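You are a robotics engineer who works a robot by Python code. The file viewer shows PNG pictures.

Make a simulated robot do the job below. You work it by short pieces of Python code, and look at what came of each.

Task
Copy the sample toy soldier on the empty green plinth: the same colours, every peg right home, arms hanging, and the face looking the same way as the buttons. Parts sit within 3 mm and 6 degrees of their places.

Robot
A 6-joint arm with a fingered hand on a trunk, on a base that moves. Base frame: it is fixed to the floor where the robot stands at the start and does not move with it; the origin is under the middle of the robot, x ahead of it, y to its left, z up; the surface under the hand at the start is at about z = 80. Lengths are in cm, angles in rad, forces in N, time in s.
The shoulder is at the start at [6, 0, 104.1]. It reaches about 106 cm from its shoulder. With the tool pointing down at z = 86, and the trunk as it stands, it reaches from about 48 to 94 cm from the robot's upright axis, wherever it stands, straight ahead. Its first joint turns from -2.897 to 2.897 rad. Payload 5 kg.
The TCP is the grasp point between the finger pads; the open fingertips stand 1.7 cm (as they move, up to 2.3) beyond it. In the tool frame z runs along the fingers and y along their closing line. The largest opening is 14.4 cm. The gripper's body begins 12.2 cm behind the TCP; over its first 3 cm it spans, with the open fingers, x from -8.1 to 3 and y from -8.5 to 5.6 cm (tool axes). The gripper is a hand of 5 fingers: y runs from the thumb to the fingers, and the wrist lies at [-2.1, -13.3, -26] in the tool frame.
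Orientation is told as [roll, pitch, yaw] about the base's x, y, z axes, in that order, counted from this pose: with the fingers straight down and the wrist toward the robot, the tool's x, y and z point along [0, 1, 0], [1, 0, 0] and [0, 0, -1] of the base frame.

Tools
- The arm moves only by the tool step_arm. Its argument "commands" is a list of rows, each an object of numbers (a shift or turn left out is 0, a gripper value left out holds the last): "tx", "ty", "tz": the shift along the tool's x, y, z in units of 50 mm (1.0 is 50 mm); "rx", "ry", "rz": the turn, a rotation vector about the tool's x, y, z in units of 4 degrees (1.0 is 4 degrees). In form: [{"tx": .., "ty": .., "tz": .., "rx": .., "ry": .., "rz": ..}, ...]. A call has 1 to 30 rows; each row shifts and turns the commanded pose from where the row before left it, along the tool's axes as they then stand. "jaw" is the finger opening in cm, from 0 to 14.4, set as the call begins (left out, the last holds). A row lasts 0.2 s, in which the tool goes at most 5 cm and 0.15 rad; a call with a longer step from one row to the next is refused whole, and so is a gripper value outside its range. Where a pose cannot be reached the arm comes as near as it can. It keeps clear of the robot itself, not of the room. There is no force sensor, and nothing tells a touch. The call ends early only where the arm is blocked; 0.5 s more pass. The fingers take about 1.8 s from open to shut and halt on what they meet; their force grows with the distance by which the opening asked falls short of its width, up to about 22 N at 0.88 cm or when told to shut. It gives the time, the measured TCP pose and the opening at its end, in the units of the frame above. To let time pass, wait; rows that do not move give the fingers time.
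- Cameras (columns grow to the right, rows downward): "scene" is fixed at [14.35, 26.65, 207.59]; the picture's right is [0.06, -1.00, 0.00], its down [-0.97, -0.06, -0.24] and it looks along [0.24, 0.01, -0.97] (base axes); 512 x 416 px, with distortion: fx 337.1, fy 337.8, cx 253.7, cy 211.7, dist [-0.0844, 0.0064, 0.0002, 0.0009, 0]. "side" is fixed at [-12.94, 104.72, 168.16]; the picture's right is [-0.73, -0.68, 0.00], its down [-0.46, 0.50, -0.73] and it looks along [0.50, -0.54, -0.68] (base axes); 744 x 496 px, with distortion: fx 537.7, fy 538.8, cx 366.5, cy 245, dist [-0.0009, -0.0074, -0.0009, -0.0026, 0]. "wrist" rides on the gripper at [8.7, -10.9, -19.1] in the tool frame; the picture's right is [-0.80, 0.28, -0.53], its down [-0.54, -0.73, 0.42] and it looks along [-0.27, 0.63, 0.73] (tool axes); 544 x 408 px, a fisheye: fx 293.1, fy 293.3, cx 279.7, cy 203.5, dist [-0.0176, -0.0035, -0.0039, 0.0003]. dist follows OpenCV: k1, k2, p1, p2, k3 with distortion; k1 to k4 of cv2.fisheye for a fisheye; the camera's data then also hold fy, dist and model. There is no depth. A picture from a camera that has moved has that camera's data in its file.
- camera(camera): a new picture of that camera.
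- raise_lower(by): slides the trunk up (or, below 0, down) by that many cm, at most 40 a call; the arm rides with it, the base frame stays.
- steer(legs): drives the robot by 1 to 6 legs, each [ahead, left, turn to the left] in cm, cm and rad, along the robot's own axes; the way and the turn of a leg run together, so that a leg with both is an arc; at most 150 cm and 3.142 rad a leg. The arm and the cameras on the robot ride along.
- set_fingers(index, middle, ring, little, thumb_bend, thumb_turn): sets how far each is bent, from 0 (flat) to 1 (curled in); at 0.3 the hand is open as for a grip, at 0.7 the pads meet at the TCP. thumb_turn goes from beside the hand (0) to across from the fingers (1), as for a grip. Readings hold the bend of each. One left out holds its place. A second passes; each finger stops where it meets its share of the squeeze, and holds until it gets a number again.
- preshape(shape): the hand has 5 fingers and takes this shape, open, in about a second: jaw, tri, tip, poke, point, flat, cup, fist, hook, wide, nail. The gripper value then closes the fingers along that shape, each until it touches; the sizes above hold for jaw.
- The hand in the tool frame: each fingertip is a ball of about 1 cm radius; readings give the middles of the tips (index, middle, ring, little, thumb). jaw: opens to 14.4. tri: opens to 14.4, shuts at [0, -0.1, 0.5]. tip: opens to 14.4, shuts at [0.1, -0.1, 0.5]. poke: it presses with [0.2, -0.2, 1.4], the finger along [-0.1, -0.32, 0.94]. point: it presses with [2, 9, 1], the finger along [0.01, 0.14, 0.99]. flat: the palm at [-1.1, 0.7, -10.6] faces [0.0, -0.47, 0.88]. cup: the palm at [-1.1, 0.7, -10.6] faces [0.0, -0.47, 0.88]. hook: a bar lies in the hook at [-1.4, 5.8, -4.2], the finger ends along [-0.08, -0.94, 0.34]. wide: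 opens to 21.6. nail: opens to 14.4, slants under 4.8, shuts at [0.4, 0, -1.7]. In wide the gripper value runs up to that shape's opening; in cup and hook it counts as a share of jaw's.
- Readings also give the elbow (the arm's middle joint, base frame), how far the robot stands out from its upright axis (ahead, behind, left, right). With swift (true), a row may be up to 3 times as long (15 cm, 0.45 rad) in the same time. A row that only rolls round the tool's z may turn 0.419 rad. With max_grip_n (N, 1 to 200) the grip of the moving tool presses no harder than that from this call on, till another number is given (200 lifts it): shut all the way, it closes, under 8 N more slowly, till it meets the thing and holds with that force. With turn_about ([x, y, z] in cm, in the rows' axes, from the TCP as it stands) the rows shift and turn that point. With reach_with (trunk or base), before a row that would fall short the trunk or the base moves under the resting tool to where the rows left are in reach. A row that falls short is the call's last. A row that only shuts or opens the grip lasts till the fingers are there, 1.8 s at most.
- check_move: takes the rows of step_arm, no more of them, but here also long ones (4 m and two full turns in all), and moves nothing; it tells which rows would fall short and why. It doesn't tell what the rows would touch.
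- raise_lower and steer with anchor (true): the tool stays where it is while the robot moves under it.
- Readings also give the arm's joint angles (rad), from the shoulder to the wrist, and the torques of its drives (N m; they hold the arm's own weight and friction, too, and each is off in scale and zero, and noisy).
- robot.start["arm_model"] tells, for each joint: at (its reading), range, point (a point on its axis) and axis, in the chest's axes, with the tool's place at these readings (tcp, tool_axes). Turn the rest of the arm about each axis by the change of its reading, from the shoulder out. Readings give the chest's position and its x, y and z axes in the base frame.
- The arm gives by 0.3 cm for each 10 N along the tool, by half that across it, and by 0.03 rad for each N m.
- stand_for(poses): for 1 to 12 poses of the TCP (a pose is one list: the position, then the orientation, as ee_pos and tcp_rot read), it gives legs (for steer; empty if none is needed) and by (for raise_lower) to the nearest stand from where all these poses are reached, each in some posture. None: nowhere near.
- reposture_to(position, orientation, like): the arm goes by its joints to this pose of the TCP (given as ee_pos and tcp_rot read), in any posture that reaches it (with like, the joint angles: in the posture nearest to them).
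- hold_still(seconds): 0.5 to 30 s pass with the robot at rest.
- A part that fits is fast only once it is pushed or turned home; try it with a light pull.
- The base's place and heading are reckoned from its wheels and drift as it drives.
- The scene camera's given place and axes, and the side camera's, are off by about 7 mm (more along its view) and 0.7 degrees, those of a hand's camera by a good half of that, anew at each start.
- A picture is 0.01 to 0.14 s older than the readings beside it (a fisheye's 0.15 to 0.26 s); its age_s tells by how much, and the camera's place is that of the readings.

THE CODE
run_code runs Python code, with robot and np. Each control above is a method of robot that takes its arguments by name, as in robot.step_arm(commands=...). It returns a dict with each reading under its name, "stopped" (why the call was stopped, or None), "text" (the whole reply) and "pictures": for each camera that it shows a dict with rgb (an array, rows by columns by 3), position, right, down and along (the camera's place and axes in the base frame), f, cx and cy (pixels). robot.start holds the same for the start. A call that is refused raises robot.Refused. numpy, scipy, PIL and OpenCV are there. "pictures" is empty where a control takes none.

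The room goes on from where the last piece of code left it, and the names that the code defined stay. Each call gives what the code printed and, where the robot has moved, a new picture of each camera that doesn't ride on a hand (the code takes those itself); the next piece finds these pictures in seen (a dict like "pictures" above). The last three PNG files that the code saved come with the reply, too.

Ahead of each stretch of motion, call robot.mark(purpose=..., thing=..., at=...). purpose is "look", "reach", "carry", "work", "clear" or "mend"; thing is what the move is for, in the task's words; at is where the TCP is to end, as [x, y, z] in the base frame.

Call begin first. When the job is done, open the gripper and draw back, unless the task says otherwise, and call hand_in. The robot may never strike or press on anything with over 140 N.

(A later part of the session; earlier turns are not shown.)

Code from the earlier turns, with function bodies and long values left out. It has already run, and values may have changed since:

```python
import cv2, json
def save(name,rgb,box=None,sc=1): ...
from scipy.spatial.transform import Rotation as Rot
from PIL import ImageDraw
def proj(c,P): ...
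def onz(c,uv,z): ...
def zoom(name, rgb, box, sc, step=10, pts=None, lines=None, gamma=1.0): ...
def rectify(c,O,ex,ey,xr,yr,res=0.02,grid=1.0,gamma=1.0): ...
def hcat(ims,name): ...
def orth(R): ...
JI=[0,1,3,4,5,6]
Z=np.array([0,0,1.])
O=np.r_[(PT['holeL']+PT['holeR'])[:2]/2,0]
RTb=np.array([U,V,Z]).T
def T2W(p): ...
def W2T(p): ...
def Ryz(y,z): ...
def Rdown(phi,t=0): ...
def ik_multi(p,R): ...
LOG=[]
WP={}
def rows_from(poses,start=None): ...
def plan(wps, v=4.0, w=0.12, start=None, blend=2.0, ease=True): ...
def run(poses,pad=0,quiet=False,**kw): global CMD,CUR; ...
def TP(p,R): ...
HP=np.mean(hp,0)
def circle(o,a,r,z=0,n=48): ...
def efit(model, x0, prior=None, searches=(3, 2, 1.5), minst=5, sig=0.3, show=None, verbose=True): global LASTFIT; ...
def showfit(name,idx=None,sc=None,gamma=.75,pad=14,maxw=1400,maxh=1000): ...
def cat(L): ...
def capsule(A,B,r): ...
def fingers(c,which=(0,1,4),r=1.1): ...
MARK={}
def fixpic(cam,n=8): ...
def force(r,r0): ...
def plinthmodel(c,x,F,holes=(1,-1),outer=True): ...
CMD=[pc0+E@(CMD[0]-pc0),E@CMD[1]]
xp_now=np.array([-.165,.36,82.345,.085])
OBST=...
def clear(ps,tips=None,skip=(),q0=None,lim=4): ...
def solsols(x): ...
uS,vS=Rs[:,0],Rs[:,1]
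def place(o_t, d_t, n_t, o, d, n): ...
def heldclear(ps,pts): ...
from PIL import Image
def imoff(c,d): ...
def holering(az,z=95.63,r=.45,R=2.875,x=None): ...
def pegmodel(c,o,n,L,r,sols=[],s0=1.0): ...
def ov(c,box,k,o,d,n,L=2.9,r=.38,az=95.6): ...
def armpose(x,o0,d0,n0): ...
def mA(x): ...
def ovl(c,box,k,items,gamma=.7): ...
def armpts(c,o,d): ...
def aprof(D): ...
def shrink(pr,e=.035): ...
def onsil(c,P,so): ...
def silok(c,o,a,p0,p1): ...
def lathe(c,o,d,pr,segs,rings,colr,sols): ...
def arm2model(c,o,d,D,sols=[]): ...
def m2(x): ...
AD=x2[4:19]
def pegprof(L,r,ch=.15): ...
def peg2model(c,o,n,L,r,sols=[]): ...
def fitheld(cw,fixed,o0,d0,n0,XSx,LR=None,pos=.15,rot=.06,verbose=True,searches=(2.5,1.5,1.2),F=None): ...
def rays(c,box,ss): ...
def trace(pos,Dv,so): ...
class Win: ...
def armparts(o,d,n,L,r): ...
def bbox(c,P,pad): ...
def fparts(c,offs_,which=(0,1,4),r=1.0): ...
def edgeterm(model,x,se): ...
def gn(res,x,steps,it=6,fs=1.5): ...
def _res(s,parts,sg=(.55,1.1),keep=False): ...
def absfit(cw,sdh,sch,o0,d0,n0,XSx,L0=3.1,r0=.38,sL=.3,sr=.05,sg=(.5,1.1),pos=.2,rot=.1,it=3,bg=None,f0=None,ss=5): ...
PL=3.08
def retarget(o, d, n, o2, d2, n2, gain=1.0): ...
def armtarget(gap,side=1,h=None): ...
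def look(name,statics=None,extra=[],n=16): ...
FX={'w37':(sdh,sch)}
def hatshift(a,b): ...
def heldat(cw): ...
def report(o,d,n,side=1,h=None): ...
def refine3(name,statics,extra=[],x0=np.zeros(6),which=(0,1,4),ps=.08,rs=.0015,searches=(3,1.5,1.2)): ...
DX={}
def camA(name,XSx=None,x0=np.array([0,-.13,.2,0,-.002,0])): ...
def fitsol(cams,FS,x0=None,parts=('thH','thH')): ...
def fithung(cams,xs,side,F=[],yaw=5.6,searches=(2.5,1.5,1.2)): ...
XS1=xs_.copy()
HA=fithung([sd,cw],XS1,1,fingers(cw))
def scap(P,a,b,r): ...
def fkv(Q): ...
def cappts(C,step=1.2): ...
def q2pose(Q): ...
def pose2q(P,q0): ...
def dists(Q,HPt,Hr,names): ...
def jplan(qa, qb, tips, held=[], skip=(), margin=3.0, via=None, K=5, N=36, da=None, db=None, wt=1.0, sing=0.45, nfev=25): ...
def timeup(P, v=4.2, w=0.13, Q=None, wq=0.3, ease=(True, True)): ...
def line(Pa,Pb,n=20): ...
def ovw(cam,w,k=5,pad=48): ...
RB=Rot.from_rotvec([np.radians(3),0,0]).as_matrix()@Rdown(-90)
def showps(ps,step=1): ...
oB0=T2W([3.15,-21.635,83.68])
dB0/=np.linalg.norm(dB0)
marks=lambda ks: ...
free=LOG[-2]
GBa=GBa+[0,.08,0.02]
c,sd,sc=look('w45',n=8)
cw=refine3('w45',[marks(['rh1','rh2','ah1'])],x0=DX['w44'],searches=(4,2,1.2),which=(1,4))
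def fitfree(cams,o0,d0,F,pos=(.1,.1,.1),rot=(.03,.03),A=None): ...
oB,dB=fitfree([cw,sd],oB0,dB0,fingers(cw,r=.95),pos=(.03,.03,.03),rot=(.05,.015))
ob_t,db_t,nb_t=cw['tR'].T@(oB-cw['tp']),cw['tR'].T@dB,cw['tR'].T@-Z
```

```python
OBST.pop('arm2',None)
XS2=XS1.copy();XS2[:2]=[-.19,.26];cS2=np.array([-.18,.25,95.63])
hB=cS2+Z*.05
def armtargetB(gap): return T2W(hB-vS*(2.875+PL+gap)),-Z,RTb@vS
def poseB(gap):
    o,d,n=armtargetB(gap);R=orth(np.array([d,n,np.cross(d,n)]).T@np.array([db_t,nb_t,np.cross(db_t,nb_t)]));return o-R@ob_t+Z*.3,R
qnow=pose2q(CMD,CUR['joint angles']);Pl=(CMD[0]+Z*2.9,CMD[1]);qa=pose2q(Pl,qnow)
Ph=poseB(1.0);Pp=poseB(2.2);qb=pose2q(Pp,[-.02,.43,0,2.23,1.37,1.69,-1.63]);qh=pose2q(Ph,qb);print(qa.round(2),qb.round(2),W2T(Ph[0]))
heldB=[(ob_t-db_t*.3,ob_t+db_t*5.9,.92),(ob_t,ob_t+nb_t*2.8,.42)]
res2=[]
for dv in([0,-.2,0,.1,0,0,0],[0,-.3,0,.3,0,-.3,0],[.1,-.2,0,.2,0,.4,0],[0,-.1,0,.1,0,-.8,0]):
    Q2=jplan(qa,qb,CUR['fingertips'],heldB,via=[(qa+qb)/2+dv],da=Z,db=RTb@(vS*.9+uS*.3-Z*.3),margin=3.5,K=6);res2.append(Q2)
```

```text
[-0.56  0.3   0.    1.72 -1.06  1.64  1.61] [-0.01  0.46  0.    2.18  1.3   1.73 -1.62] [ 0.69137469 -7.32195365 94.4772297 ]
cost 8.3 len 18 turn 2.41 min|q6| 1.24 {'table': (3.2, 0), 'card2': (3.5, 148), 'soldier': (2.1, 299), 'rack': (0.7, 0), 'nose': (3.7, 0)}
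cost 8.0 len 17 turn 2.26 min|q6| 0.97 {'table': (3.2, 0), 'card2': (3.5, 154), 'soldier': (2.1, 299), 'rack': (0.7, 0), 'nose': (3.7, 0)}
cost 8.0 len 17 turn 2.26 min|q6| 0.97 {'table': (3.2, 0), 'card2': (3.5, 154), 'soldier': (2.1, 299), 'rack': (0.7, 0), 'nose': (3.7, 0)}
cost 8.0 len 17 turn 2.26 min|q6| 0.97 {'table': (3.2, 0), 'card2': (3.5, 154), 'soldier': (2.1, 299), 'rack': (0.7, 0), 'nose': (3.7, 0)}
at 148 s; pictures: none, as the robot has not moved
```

```python
Q2=res2[1]
lift=[(CMD[0]+Z*z,CMD[1]) for z in(.5,1.3,2.2)]
P2=line(lift[-1],Pl,5)[:-1]+q2pose(Q2)+line(Pp,Ph,10)[1:];Qd=np.vstack([np.linspace(qa,qa,4),Q2,np.linspace(qb,qh,10)[1:]])
ps2=lift+timeup(P2,v=2.5,w=.12,Q=Qd,wq=.2);showps(ps2)
Qs=clear(ps2,lim=5);print(Qs[::3][:,JI].round(2));heldclear(ps2[3:],[ob_t,ob_t+db_t*6.6,ob_t+nb_t*3.1,ob_t-db_t*.9])
rr=robot.check_move(commands=rows_from(ps2[:30]));print(len(ps2),rr['text'][:200])
p,R=Ph;print('camera at',W2T(p+R@HP))
```

```text
0 [  1.9 -21.7  85.3] x [1. 0. 0.] z [ 0.    0.05 -1.  ]
1 [  1.9 -21.7  86.1] x [1. 0. 0.] z [ 0.    0.05 -1.  ]
2 [  1.9 -21.7  87. ] x [1. 0. 0.] z [ 0.    0.05 -1.  ]
3 [  1.9 -21.7  87.9] x [1.   0.02 0.  ] z [ 0.    0.07 -1.  ]
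4 [  1.9 -21.5  88.9] x [1.   0.09 0.02] z [ 0.    0.17 -0.99]
5 [  1.9 -21.3  89.9] x [0.99 0.16 0.05] z [ 0.01  0.26 -0.97]
6 [  2.  -20.9  90.7] x [0.97 0.22 0.09] z [ 0.    0.35 -0.94]
7 [  2.  -20.4  91.4] x [0.95 0.28 0.14] z [-0.    0.43 -0.9 ]
8 [  2.  -19.9  91.9] x [0.92 0.34 0.19] z [-0.01  0.51 -0.86]
9 [  2.  -19.3  92.4] x [0.89 0.38 0.26] z [-0.02  0.58 -0.81]
10 [  1.9 -18.7  92.8] x [0.85 0.42 0.33] z [-0.03  0.65 -0.76]
11 [  1.9 -18.1  93.2] x [0.8  0.44 0.41] z [-0.03  0.71 -0.7 ]
12 [  1.8 -17.5  93.6] x [0.75 0.45 0.49] z [-0.04  0.76 -0.64]
13 [  1.7 -16.8  93.9] x [0.69 0.45 0.56] z [-0.05  0.81 -0.58]
14 [  1.6 -16.1  94.2] x [0.64 0.44 0.63] z [-0.06  0.85 -0.53]
15 [  1.5 -15.4  94.4] x [0.57 0.42 0.7 ] z [-0.07  0.88 -0.46]
16 [  1.3 -14.6  94.6] x [0.51 0.38 0.77] z [-0.09  0.91 -0.4 ]
17 [  1.1 -13.8  94.7] x [0.43 0.34 0.84] z [-0.1   0.94 -0.33]
18 [  1.  -13.   94.9] x [0.35 0.28 0.89] z [-0.11  0.96 -0.26]
19 [  0.8 -12.   94.9] x [0.27 0.22 0.94] z [-0.12  0.97 -0.19]
20 [  0.7 -11.   94.9] x [0.18 0.15 0.97] z [-0.13  0.98 -0.13]
21 [ 0.6 -9.8 94.8] x [0.09 0.07 0.99] z [-0.14  0.99 -0.06]
22 [ 0.8 -8.5 94.5] x [-0. -0.  1.] z [-0.15  0.99  0.  ]
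23 [ 0.7 -7.3 94.5] x [-0. -0.  1.] z [-0.15  0.99  0.  ]
end q [-0.04  0.45  2.19  1.33  1.71 -1.62] max step [0.05 0.09 0.04 0.18 0.13 0.2 ] min|q6| 0.97 err 0.0000 
  clear: {'table': (3.0, 'row0', 'finger'), 'card2': (3.6, 'row13', 'palm'), 'soldier': (2.3, 'row0', 'J6'), 'rack': (0.5, 'row0', 'finger'), 'plume': (4.1, 'row0', 'finger'), 'nose': (2.0, 'row0', 'finger')}
[[-0.57  0.34  1.76 -1.04  1.57  1.68]
 [-0.56  0.31  1.73 -1.06  1.63  1.62]
 [-0.46  0.16  1.81 -0.83  1.41  1.43]
 [-0.31  0.05  1.9  -0.42  1.15  1.06]
 [-0.15  0.01  1.99  0.09  0.99  0.53]
 [-0.03  0.03  2.07  0.58  1.   -0.07]
 [ 0.04  0.12  2.15  0.97  1.17 -0.67]
 [ 0.04  0.29  2.2   1.22  1.47 -1.24]
 [-0.04  0.45  2.19  1.33  1.71 -1.62]]
  held part: {'table': 3.8, 'soldier': 0.9, 'rack': 1.3}
24 every row is in reach
fingertips at the last pose, as now bent (base frame): [[37.9, 65.9, 95.3], [37.9, 65.8, 92.8], [38.8, 56.4, 90.5], [39.1, 55.7, 88.9], [35.1, 64.5, 94.0]]
camera at [ -7.12343022 -27.85657885 103.13841228]
at 148 s; pictures: scene, side
```

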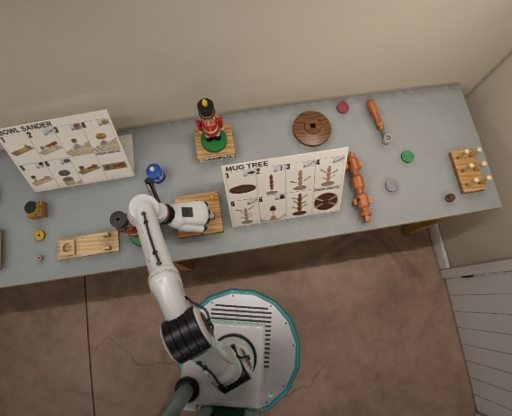

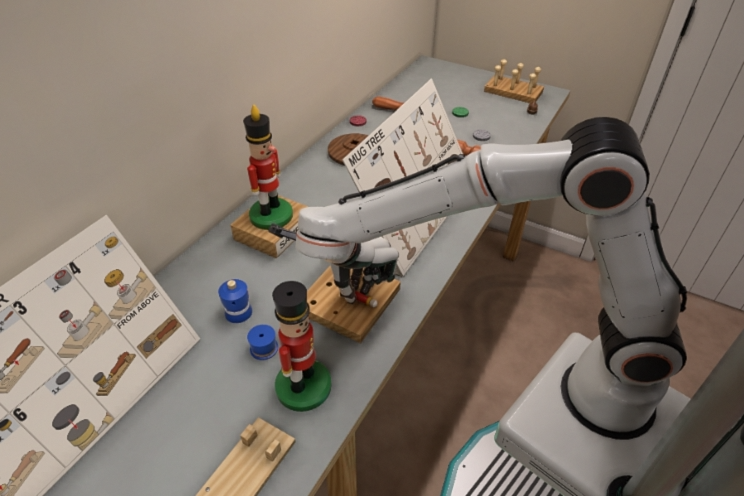

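```python
robot.mark(purpose='carry',thing='second arm',at=[float(x) for x in poseB(-2.15)[0].round(1)])
r=run(ps2)
c,sd,sc=look('w46');hatshift('w43','w46')
save('a.png',c['rgb'],sc=2)
hcat([zoom(None,sd['rgb'],(265,270,345,380),8,step=10,gamma=.8),zoom(None,sc['rgb'],(105,195,175,255),11,step=10,gamma=.8)],'b.png')
zoom('c.png',c['rgb'],(190,215,320,325),9,step=10,gamma=.75)
```

```text
t 153.2 stop None pos [36.67, 64.54, 94.09] T [ 0.59 -7.51 94.09] rot [1.573, 0.0, 0.365] open 0.03
  q [-0.038, 0.456, 0.0, 2.196, 1.33, 1.714, -1.623] tau [1.04, -22.84, 0.03, -9.96, 1.44, 3.05, -0.07] chest [-14.28, 34.04, 96.26]
  bend [0.71, 0.71, 0.97, 0.98, 0.72, 1.0] tips [[1.05, 0.67, 0.52], [-1.25, 0.62, 0.42], [-3.6, -1.06, -8.26], [-5.1, -1.09, -9.12], [0.05, -0.53, 0.19]]
  rows 24 meas-cmd T [-0.1  -0.19 -0.39] rot [-0.0026  0.0022 -0.0023]
hat shift side (array([-0.04, -0.04], dtype=float32), 0.984) scene (array([ 0.56, -0.16], dtype=float32), 0.744) plinth (array([-0.59,  0.23], dtype=float32), 0.927)
at 154 s; pictures: scene, side, a.png, b.png, c.png
```

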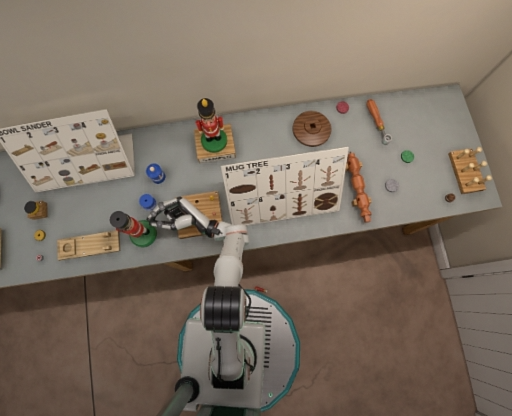

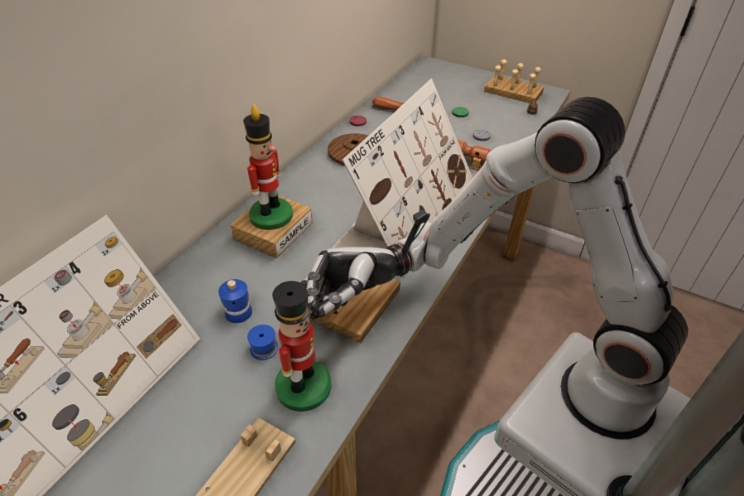

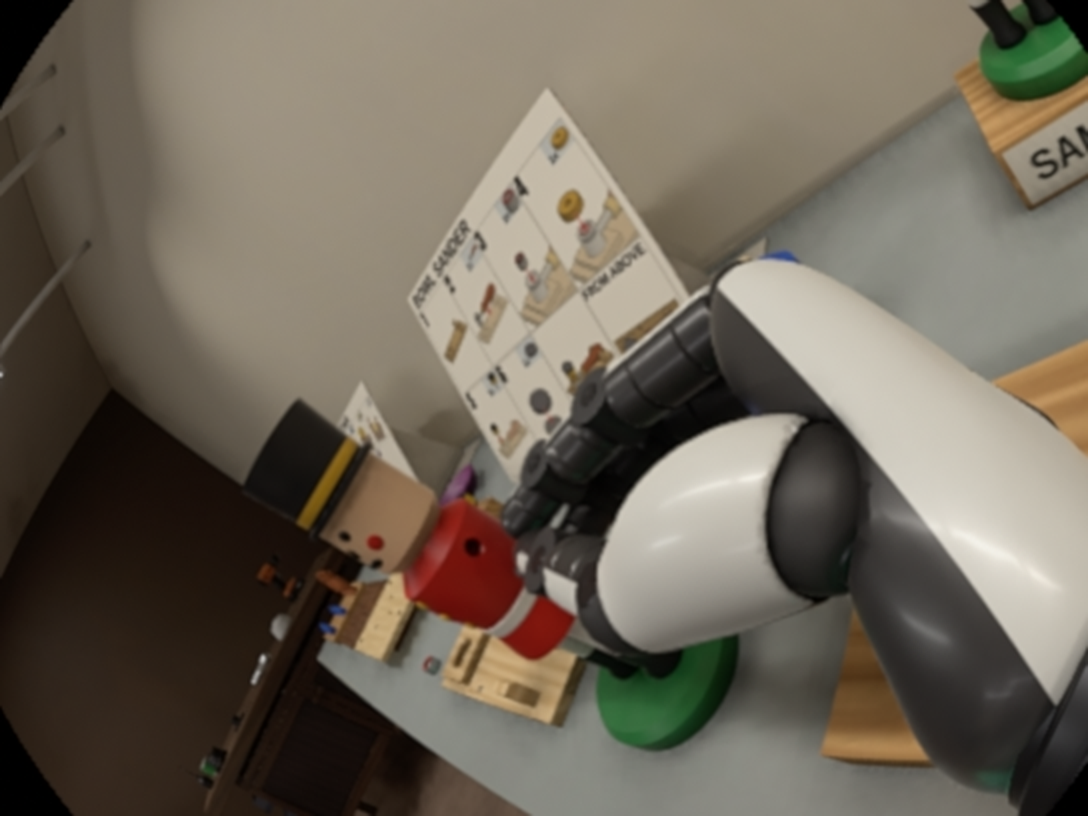

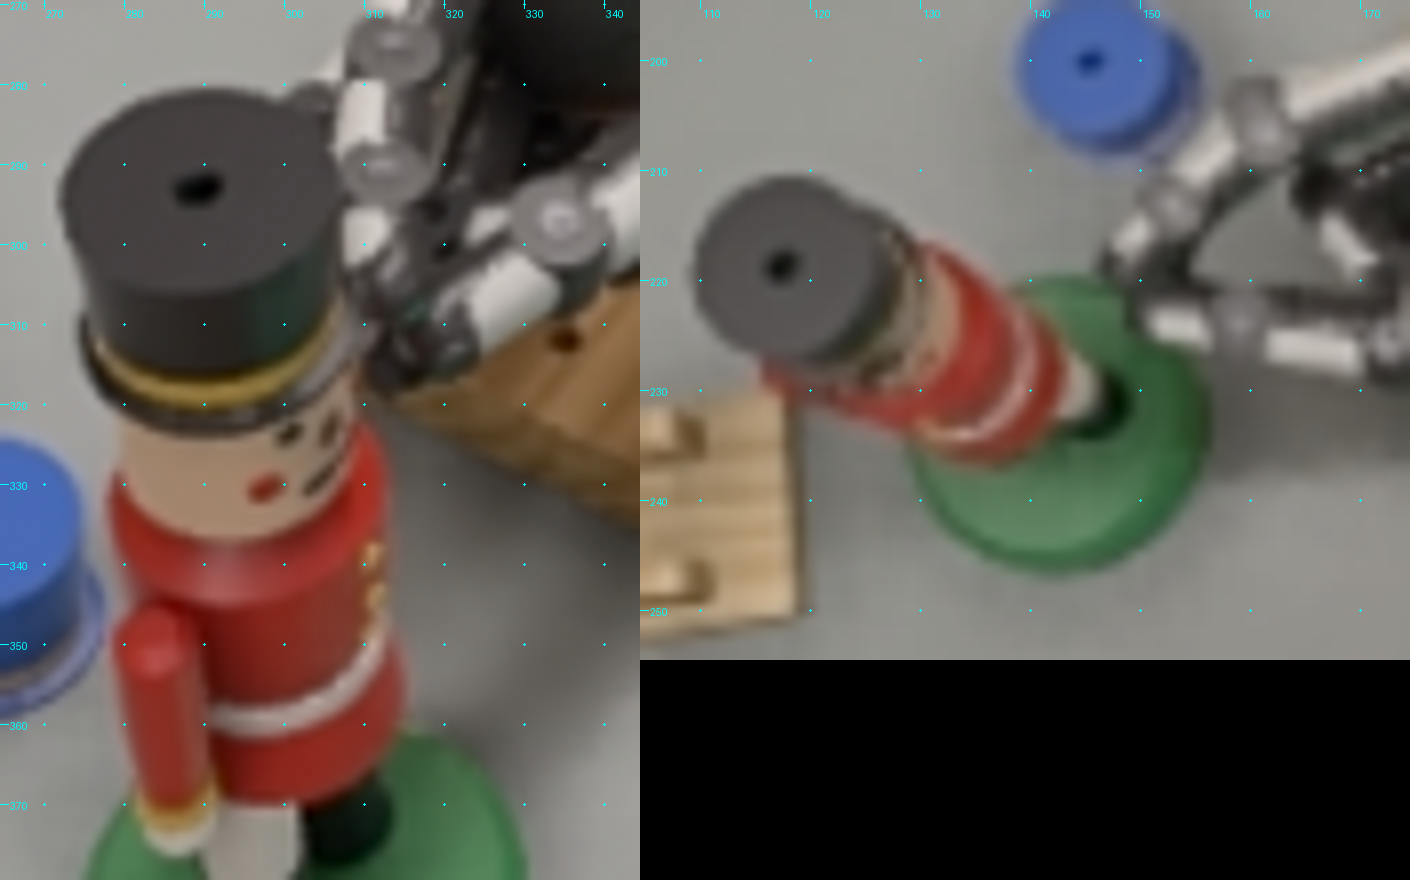

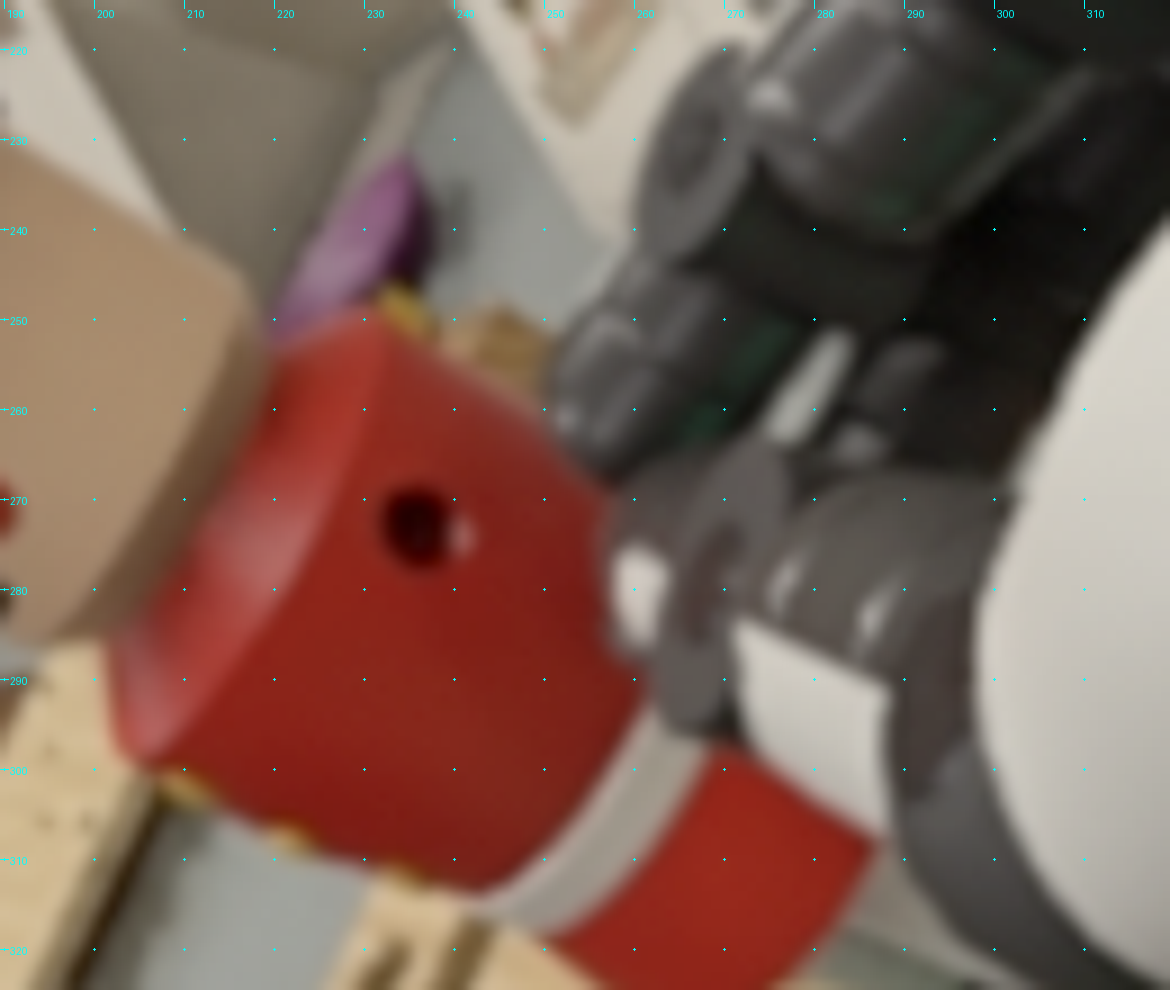

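```python
sd,sc=FX['w46']
Image.fromarray(sc['rgb']).resize((1280,1040),Image.LANCZOS).save('a.png')
zoom('b.png',sc['rgb'],(235,268,290,312),20,step=5,gamma=.8)
Image.fromarray(sd['rgb']).resize((1488,992),Image.LANCZOS).save('c.png')
print(CUR.keys());print(robot.start['text'])
```

```text
dict_keys(['stopped', 'text', 'time', 'ee_pos', 'tcp_rot', 'opening', 'shape', 'bend', 'fingertips', 'joint angles', 'joint torques', 'elbow', "joints allow a turn about the tool's z of", 'trunk travel left (down, up)', 'robot x, y, heading', 'stands out', 'chest position', 'chest axes', 'pictures'])
time: 0.0
ee_pos: [53.31, 7.63, 109.56]
tcp_rot: [0.001, -0.001, 0.001]
opening: 14.37
shape: jaw
bend: [0.3, 0.3, 0.3, 0.3, 0.3, 0.97]
fingertips: [[0.89, 8.09, 0.45], [-1.6, 8.16, 0.5], [-3.82, 8.38, 0.02], [-6.08, 7.95, -2.62], [0.09, -8.27, 0.33]]
joint angles: [-0.162, -0.3, 0.0, 2.049, -0.374, 0.883, 0.002]
joint torques: [0.72, -13.52, 0.03, -16.79, -0.29, -2.29, 0.2]
elbow: [-0.63, -1.23, 139.09]
trunk travel left (down, up): [-45.0, 14.0]
robot x, y, heading: [-0.11, -0.23, -0.001]
stands out: [64.1, 31.9, 31.9, 31.9]
chest position: [0.01, 0.08, 104.19]
chest axes: [[1.0, 0.0, -0.0004], [0.0, 1.0, -0.0005], [0.0004, 0.0005, 1.0]]
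at 154 s; pictures: a.png, b.png, c.png
```

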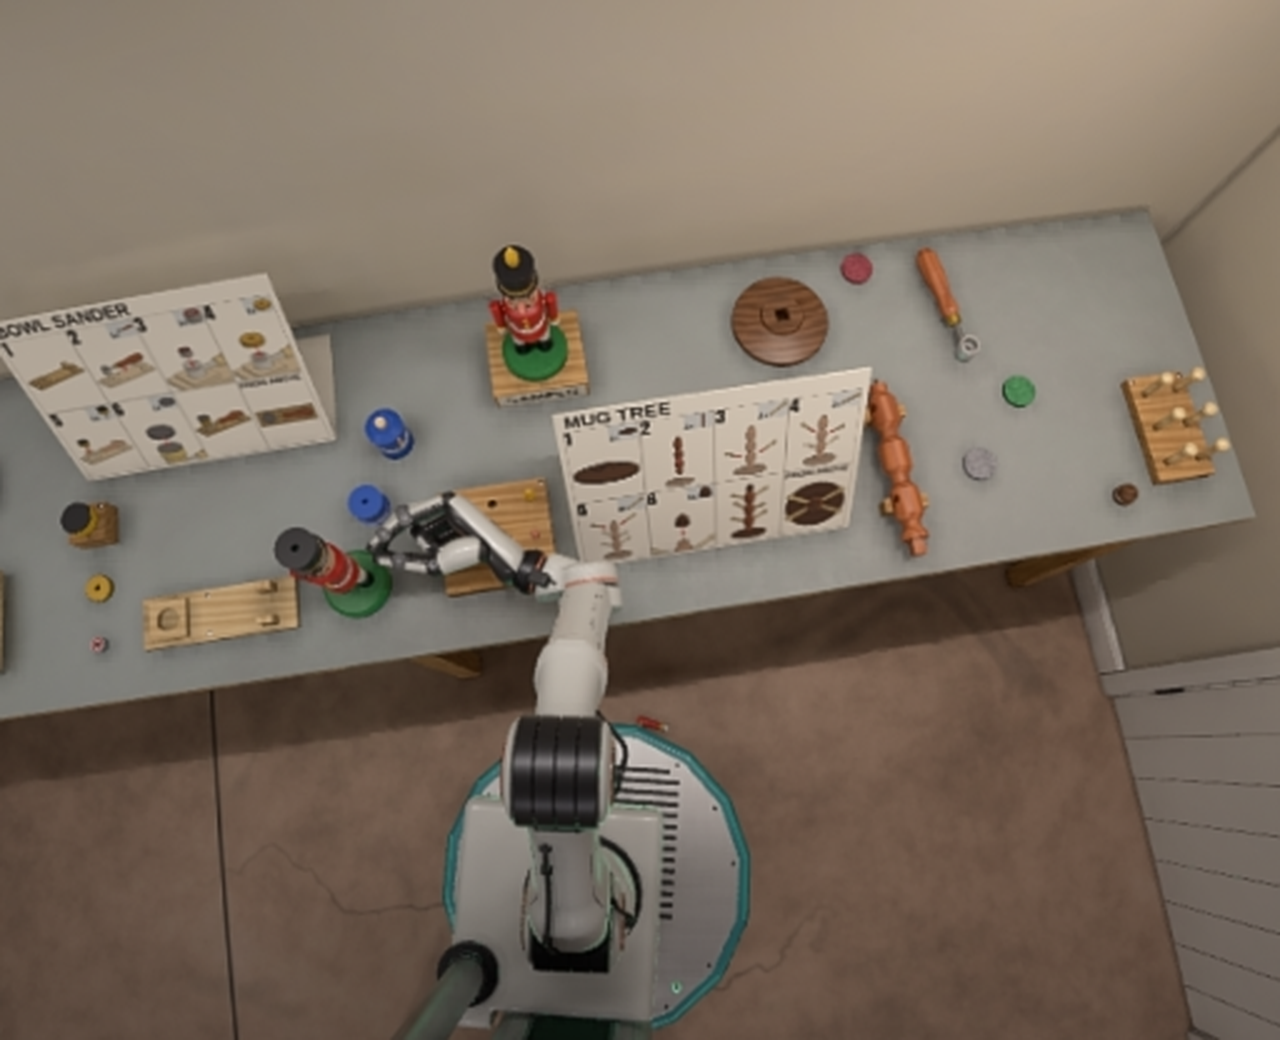

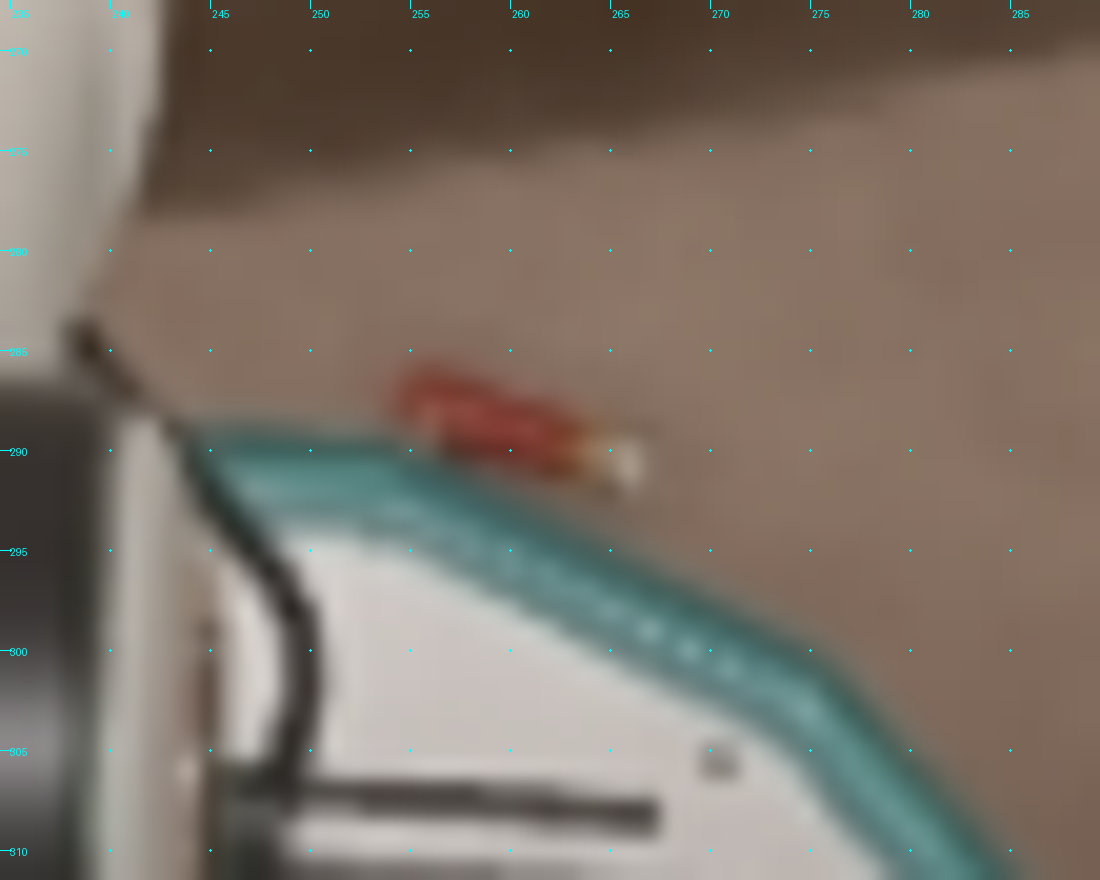

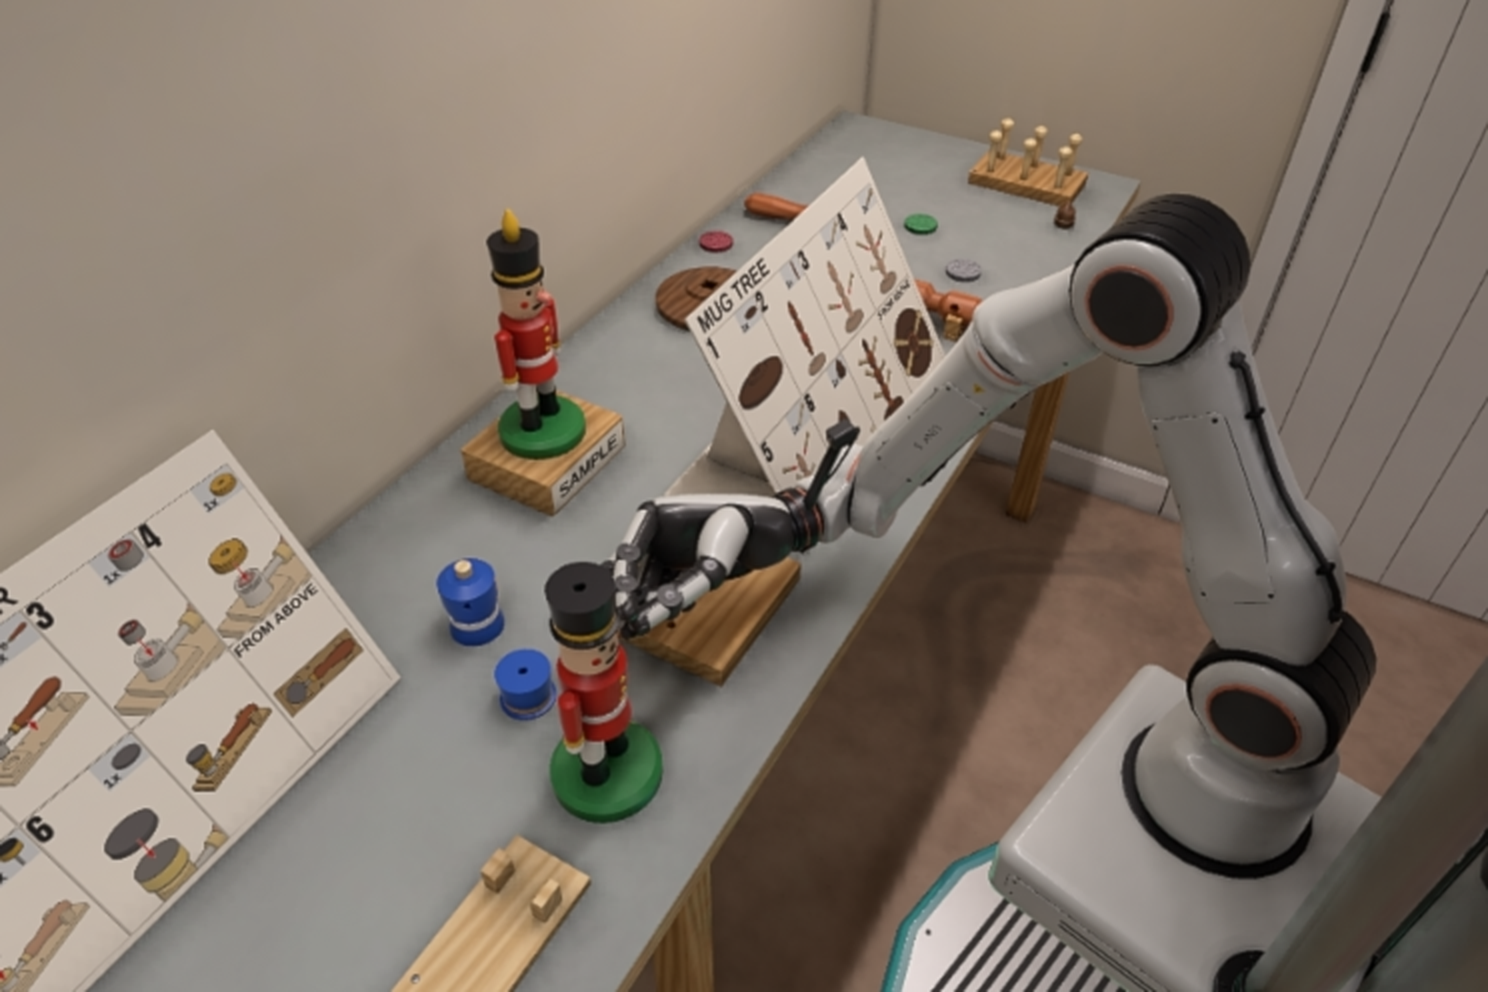

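```python
sc=fixpic('scene',32);FLO=sc
print('shoulder end',onz(sc,(255.2,287.3),.9).round(1),'ball',onz(sc,(265.6,290.8),.8).round(1),'peg?',onz(sc,(255.6,289.6),.7).round(1))
print('T',W2T(onz(sc,(260,289),.9)).round(1))
print('robot',CUR['robot x, y, heading'],CUR['stands out'],CUR['trunk travel left (down, up)'],CUR['chest position'],CUR['chest axes'])
for uv in[(0,415),(100,415),(150,415),(300,415),(400,415),(470,415),(443,278),(186,265),(405,228)]: print(uv,onz(sc,uv,0).round(0))
for k,c in WP.items():
    if c['along'][0]<.25 and c['along'][2]>-.95: print(k,np.round(c['position'],0),np.round(c['along'],2))
im=rectify(sc,[0,0,.9],[0,-1,0],[1,0,0],(-34,-18),(14,28),res=.016,grid=2,gamma=.8);im.save('a.png')
im=rectify(sc,[0,0,0],[0,-1,0],[1,0,0],(-160,100),(-90,60),res=.2,grid=20,gamma=.8);im.save('b.png')
```

```text
shoulder end [18.4 27.2  0.9] ball [16.8 20.8  0.8] peg? [17.1 26.9  0.7]
T [-26.8 -42.7   0.9]
robot [-14.37, 33.87, 0.002] [61.1, 31.9, 32.9, 31.9] [-37.0, 22.0] [-14.28, 34.04, 96.26] [[1.0, -0.0023, -0.0009], [0.0023, 1.0, -0.0007], [0.0009, 0.0007, 1.0]]
(0, 415) [-69. 175.  -0.]
(100, 415) [-61. 112.   0.]
(150, 415) [-58.  83.   0.]
(300, 415) [-52.  -3.   0.]
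(400, 415) [-50. -61.   0.]
(470, 415) [ -49. -104.    0.]
(443, 278) [ 30. -89.   0.]
(186, 265) [29. 70.  0.]
(405, 228) [ 61. -66.   0.]
w30 [ 43.  71. 108.] [ 0.13  0.67 -0.73]
w31 [ 43.  71. 102.] [ 0.13  0.67 -0.73]
w34 [ 34.  43. 107.] [ 0.12  0.7  -0.7 ]
w35 [ 34.  43. 103.] [ 0.12  0.7  -0.7 ]
w36 [ 34.  43. 105.] [ 0.12  0.7  -0.7 ]
w43 [ 48.  63. 107.] [-0.14 -0.63 -0.76]
w44 [ 48.  63. 104.] [-0.13 -0.63 -0.76]
w45 [ 48.  63. 104.] [-0.13 -0.64 -0.76]
at 154 s; pictures: a.png, b.png
```

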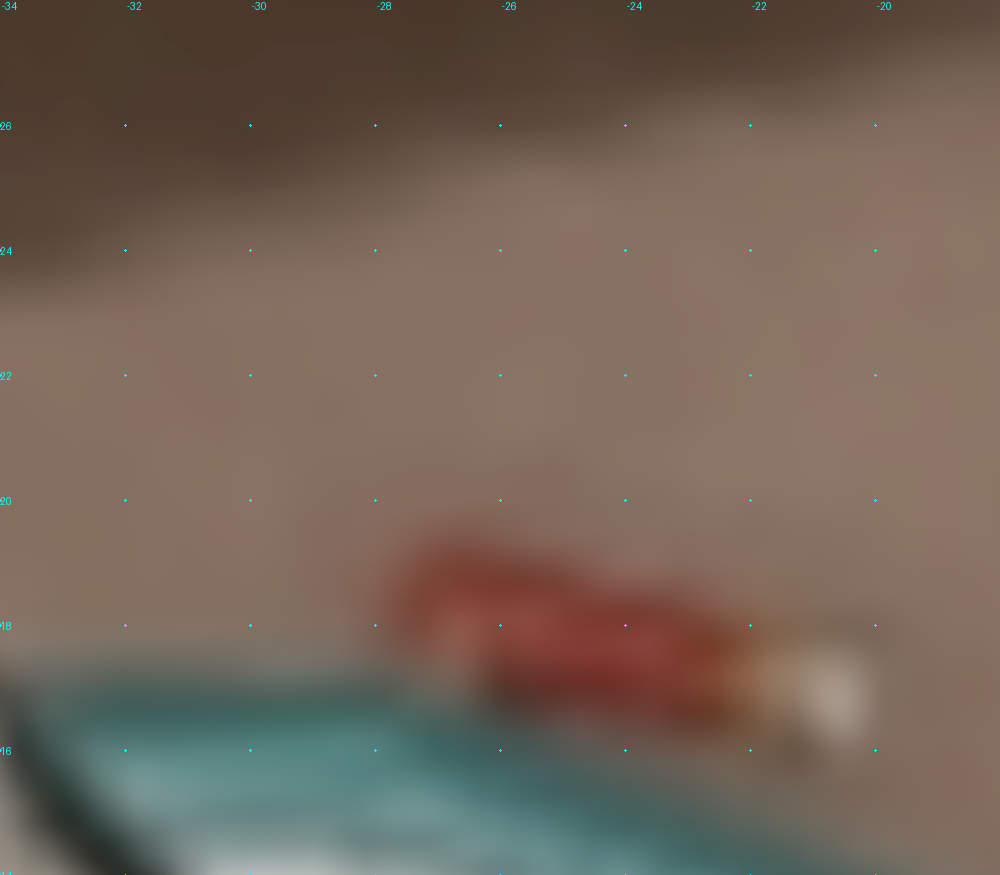

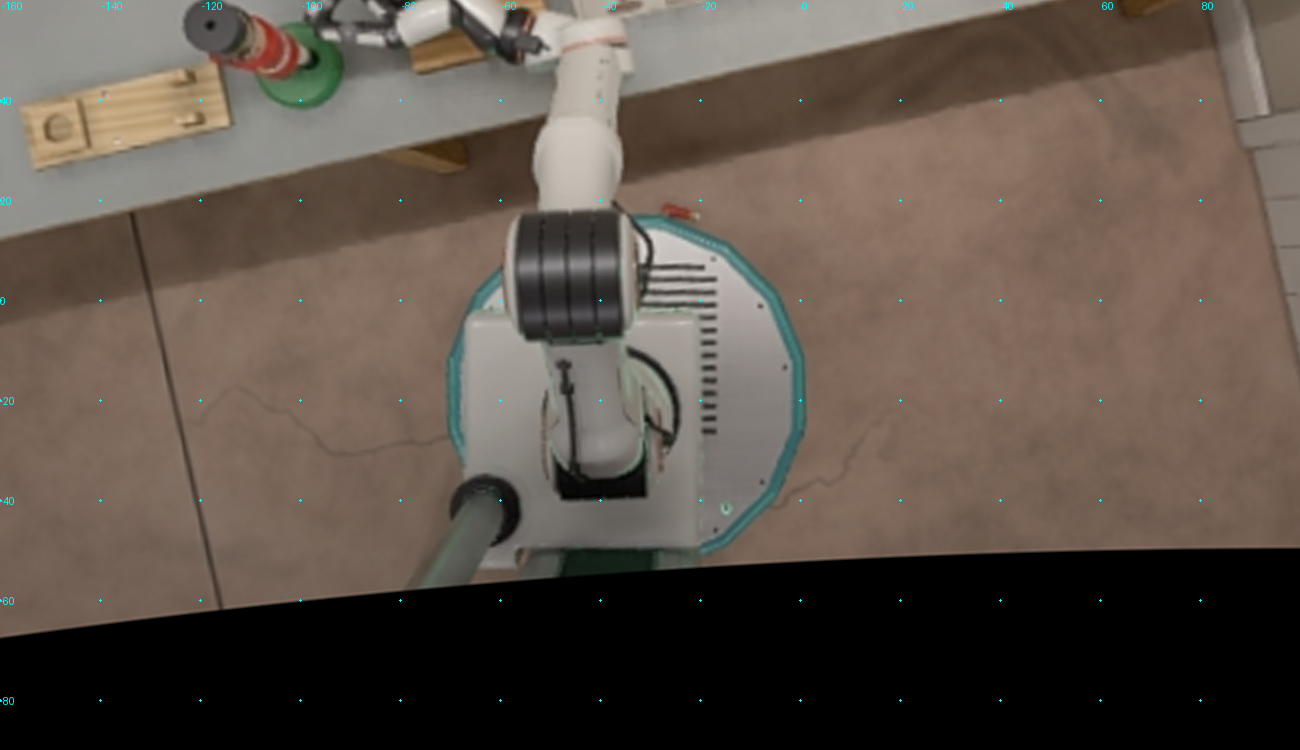

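```python
def floorview(c):
    xs=np.arange(-170,110,.6);ys=np.arange(60,-140,-.6);X,Y=np.meshgrid(xs,ys);P=np.stack([Y,-X,0*X],-1).reshape(-1,3)
    uv=proj(c,P).astype(np.float32);bad=((P-c['position'])@np.asarray(c['along']))/np.linalg.norm(P-c['position'],axis=1)<.25;uv[bad]=-10;uv=uv.reshape(*X.shape,2)
    im=Image.fromarray((255*(cv2.remap(c['rgb'],uv[...,0],uv[...,1],cv2.INTER_LINEAR)/255.)**.7).astype(np.uint8));d=ImageDraw.Draw(im)
    for (x,y),col in(((-14.4,33.9),'yellow'),((-24,62),'cyan'),((-36,34),'magenta')):
        d.ellipse([(-y-32+170)/.6,(60-x-32)/.6,(-y+32+170)/.6,(60-x+32)/.6],outline=col)
    return im
hcat([floorview(WP[k]) for k in('w46','w43','w36')],'a.png');hcat([floorview(c) for c in(WP['w30'],FX['w46'][0],WP['w37'])],'b.png')
hcat([Image.fromarray(WP[k]['rgb']) for k in('w30','w36')],'c.png')
```

```text
at 154 s; pictures: a.png, b.png, c.png
```

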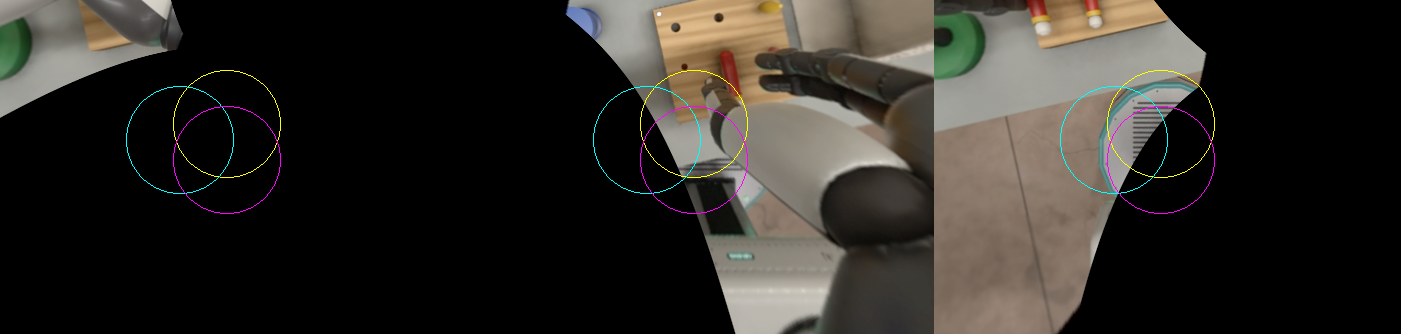

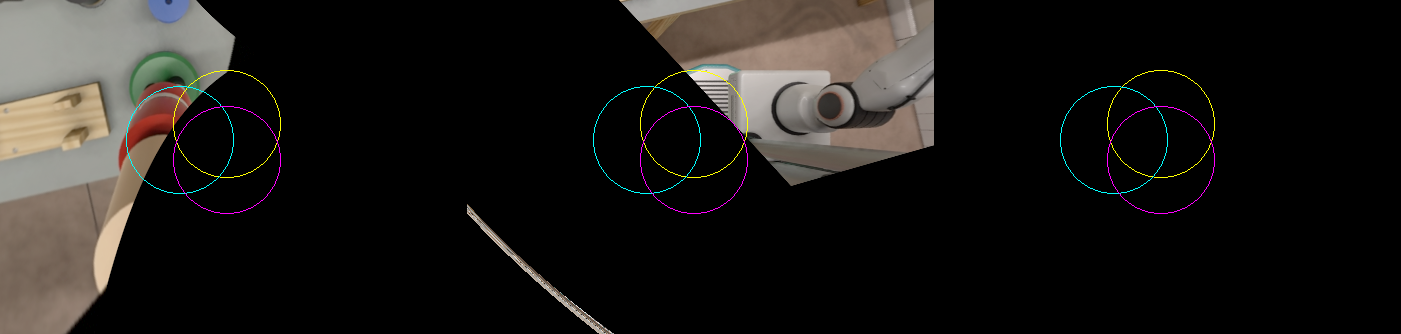

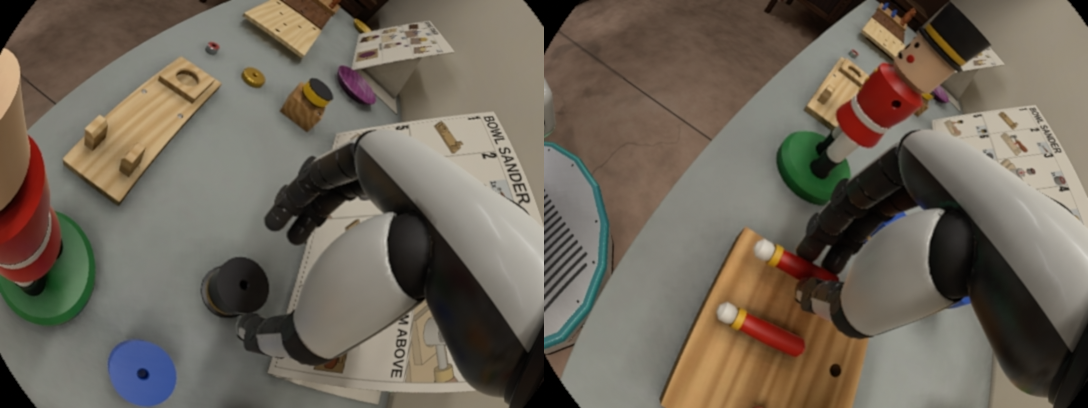

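```python
print(O)
def Rraised(al,roll=9):
    # thumb on the peg side, arm swung forward by al degrees, peg roll degrees below the closing line
    a=np.radians(al);x=np.sin(a)*uS+np.cos(a)*Z;y=-vS;R=np.array([x,y,np.cross(x,y)]).T
    return R@Rot.from_rotvec([np.radians(roll),0,0]).as_matrix()
R=Rraised(70);print('peg dir',R@np.array([0,-np.cos(np.radians(9)),np.sin(np.radians(9))]),vS)
Pfloor=(np.array([17.3,23,1.3]),Rot.from_rotvec([0,0,np.radians(-14)]).as_matrix()@np.array([[0,1,0],[1,0,0],[0,0,-1.]]))
poses={'floor':(Pfloor,59.5),'floorhov':((Pfloor[0]+Z*30,Pfloor[1]),59.5),'top':((Pfloor[0]+Z*88,Pfloor[1]),96.3),
 'Braise':(TP([-3.9,-4,94.3],Rraised(70)),96.3),'Braise+':(TP([-3.9,-4,94.3],Rraised(70)),108),'Bstd':(poseB(-2.15),96.3),'Bstd+':(poseB(-2.15),108),
 'nosepick':(TP([2.7,-28.1,84],Rdown(0,30)),96.3),'nosepick2':(TP([2.7,-28.1,84],Rdown(60,10)),96.3),'noseplace':(TP([-4,0,100],Ryz([0,-1,0],[.82,0,-.57])),96.3),'noseplace2':(TP([-4,0,100],Ryz([0,1,0],[1,0,-.17])),96.3),'noseplace3':(TP([-4,0,100],Ryz([0,0,1],[1,0,0])),96.3),'noseplace4':(TP([-4,0,100],Ryz([0,0,-1],[1,0,0])),96.3),
 'plumeplace':(TP([0,.3,108],Rdown(0,30)),96.3),'plumeplace+':(TP([0,.3,108],Rdown(0,30)),108)}
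for st in[(-26,64),(-33,56)]:
    print(st,W2T(np.r_[st,0]).round(1))
    for k,((p,R),zc) in poses.items(): print('  ',k,[q[JI].round(2).tolist() for q in ik_multi(p-np.r_[st,zc],R)])
```

```text
[34.4576756  71.74500678  0.        ]
peg dir [-0.0975829  0.9952274 -0.       ] [-0.0975829  0.9952274  0.       ]
(-26, 64) [-60.7   5.6   0. ]
   floor [[1.03, 1.25, 1.7, -0.85, -0.61, 0.42]]
   floorhov [[1.03, 0.49, 2.05, 1.21, 0.52, -2.12], [1.03, 0.49, 2.05, -1.67, -0.52, 1.29]]
   top [[1.03, 0.12, 1.93, 0.47, 0.84, -1.45], [1.03, 0.12, 1.93, -2.23, -0.84, 2.13]]
   Braise [[-0.21, -0.13, 2.1, -0.88, 1.02, 1.61], [-0.21, -0.13, 2.1, 2.81, -1.02, -0.99]]
   Braise+ [[-0.21, 0.03, 2.25, -1.01, 0.74, 1.98], [-0.21, 0.03, 2.25, 2.51, -0.74, -0.78]]
   Bstd [[0.45, 0.76, 1.62, 0.74, 2.09, -1.52]]
   Bstd+ [[0.45, 1.0, 1.53, 0.74, 2.06, -1.66], [0.45, 1.0, 1.54, -1.02, -2.06, 2.86]]
   nosepick [[0.23, 0.29, 1.92, -0.73, 0.19, -0.04]]
   nosepick2 [[0.5, 0.68, 1.27, 0.27, 1.5, -2.51], [0.5, 0.68, 1.27, -2.0, -1.5, 1.51]]
   noseplace [[-0.53, -0.32, 2.44, -1.65, 1.06, 2.81], [-0.53, -0.32, 2.44, 2.06, -1.06, 0.24]]
   noseplace2 [[0.38, -0.15, 2.48, 1.26, 1.48, 2.06], [0.38, -0.15, 2.48, -1.02, -1.48, -0.23]]
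   noseplace3 []
   noseplace4 [[-0.13, -0.48, 2.55, 0.38, 0.19, 2.62], [-0.13, -0.48, 2.55, -2.67, -0.19, -0.43]]
   plumeplace [[-0.39, -0.08, 1.76, -0.96, 1.1, -0.05], [-0.39, -0.08, 1.76, 2.77, -1.1, -2.6]]
   plumeplace+ [[-0.39, -0.03, 1.99, -1.07, 0.85, 0.29], [-0.39, -0.03, 1.99, 2.52, -0.85, -2.41]]
(-33, 56) [-69.3  -0.7   0. ]
   floor [[0.8, 1.24, 1.76, -0.52, -0.61, 0.3]]
   floorhov [[0.8, 0.45, 2.12, 1.47, 0.37, -2.12], [0.8, 0.45, 2.12, -1.48, -0.37, 1.21]]
   top [[0.8, 0.07, 2.0, 0.42, 0.69, -1.16], [0.8, 0.07, 2.0, -2.36, -0.69, 2.34]]
   Braise [[-0.35, 0.12, 1.83, -0.93, 1.13, 1.68], [-0.35, 0.12, 1.83, 2.83, -1.13, -0.85]]
   Braise+ [[-0.35, 0.25, 1.97, -1.01, 0.87, 1.99], [-0.34, 0.25, 1.97, 2.59, -0.87, -0.69]]
   Bstd [[0.28, 0.85, 1.46, 0.95, 1.92, -1.35]]
   Bstd+ [[0.28, 1.08, 1.37, 0.95, 1.92, -1.5], [0.28, 1.08, 1.37, -0.95, -1.92, 2.88]]
   nosepick [[0.06, 0.43, 1.72, -0.92, 0.35, 0.17], [0.06, 0.43, 1.72, 2.4, -0.35, -2.79]]
   nosepick2 [[0.35, 0.78, 1.1, 0.29, 1.44, -2.32], [0.35, 0.78, 1.1, -2.02, -1.44, 1.65]]
   noseplace [[-0.61, -0.02, 2.16, -1.66, 1.14, 2.82], [-0.61, -0.02, 2.16, 2.11, -1.14, 0.31]]
   noseplace2 [[0.1, -0.01, 2.34, -0.9, -1.23, -0.36], [0.1, -0.01, 2.34, 1.56, 1.23, 2.1]]
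   noseplace3 [[-0.22, 0.49, 2.42, 1.08, -2.62, 1.08], [-0.22, 0.49, 2.42, 2.06, 2.62, 2.06]]
   noseplace4 [[-0.34, -0.2, 2.33, -0.87, 0.15, -2.28], [-0.34, -0.2, 2.33, 2.35, -0.15, 0.94]]
   plumeplace [[-0.48, 0.2, 1.44, -1.02, 1.2, -0.03], [-0.48, 0.2, 1.44, 2.78, -1.2, -2.51]]
   plumeplace+ [[-0.48, 0.23, 1.68, -1.09, 0.96, 0.29], [-0.48, 0.23, 1.68, 2.56, -0.96, -2.34]]
at 154 s; pictures: none, as the robot has not moved
```

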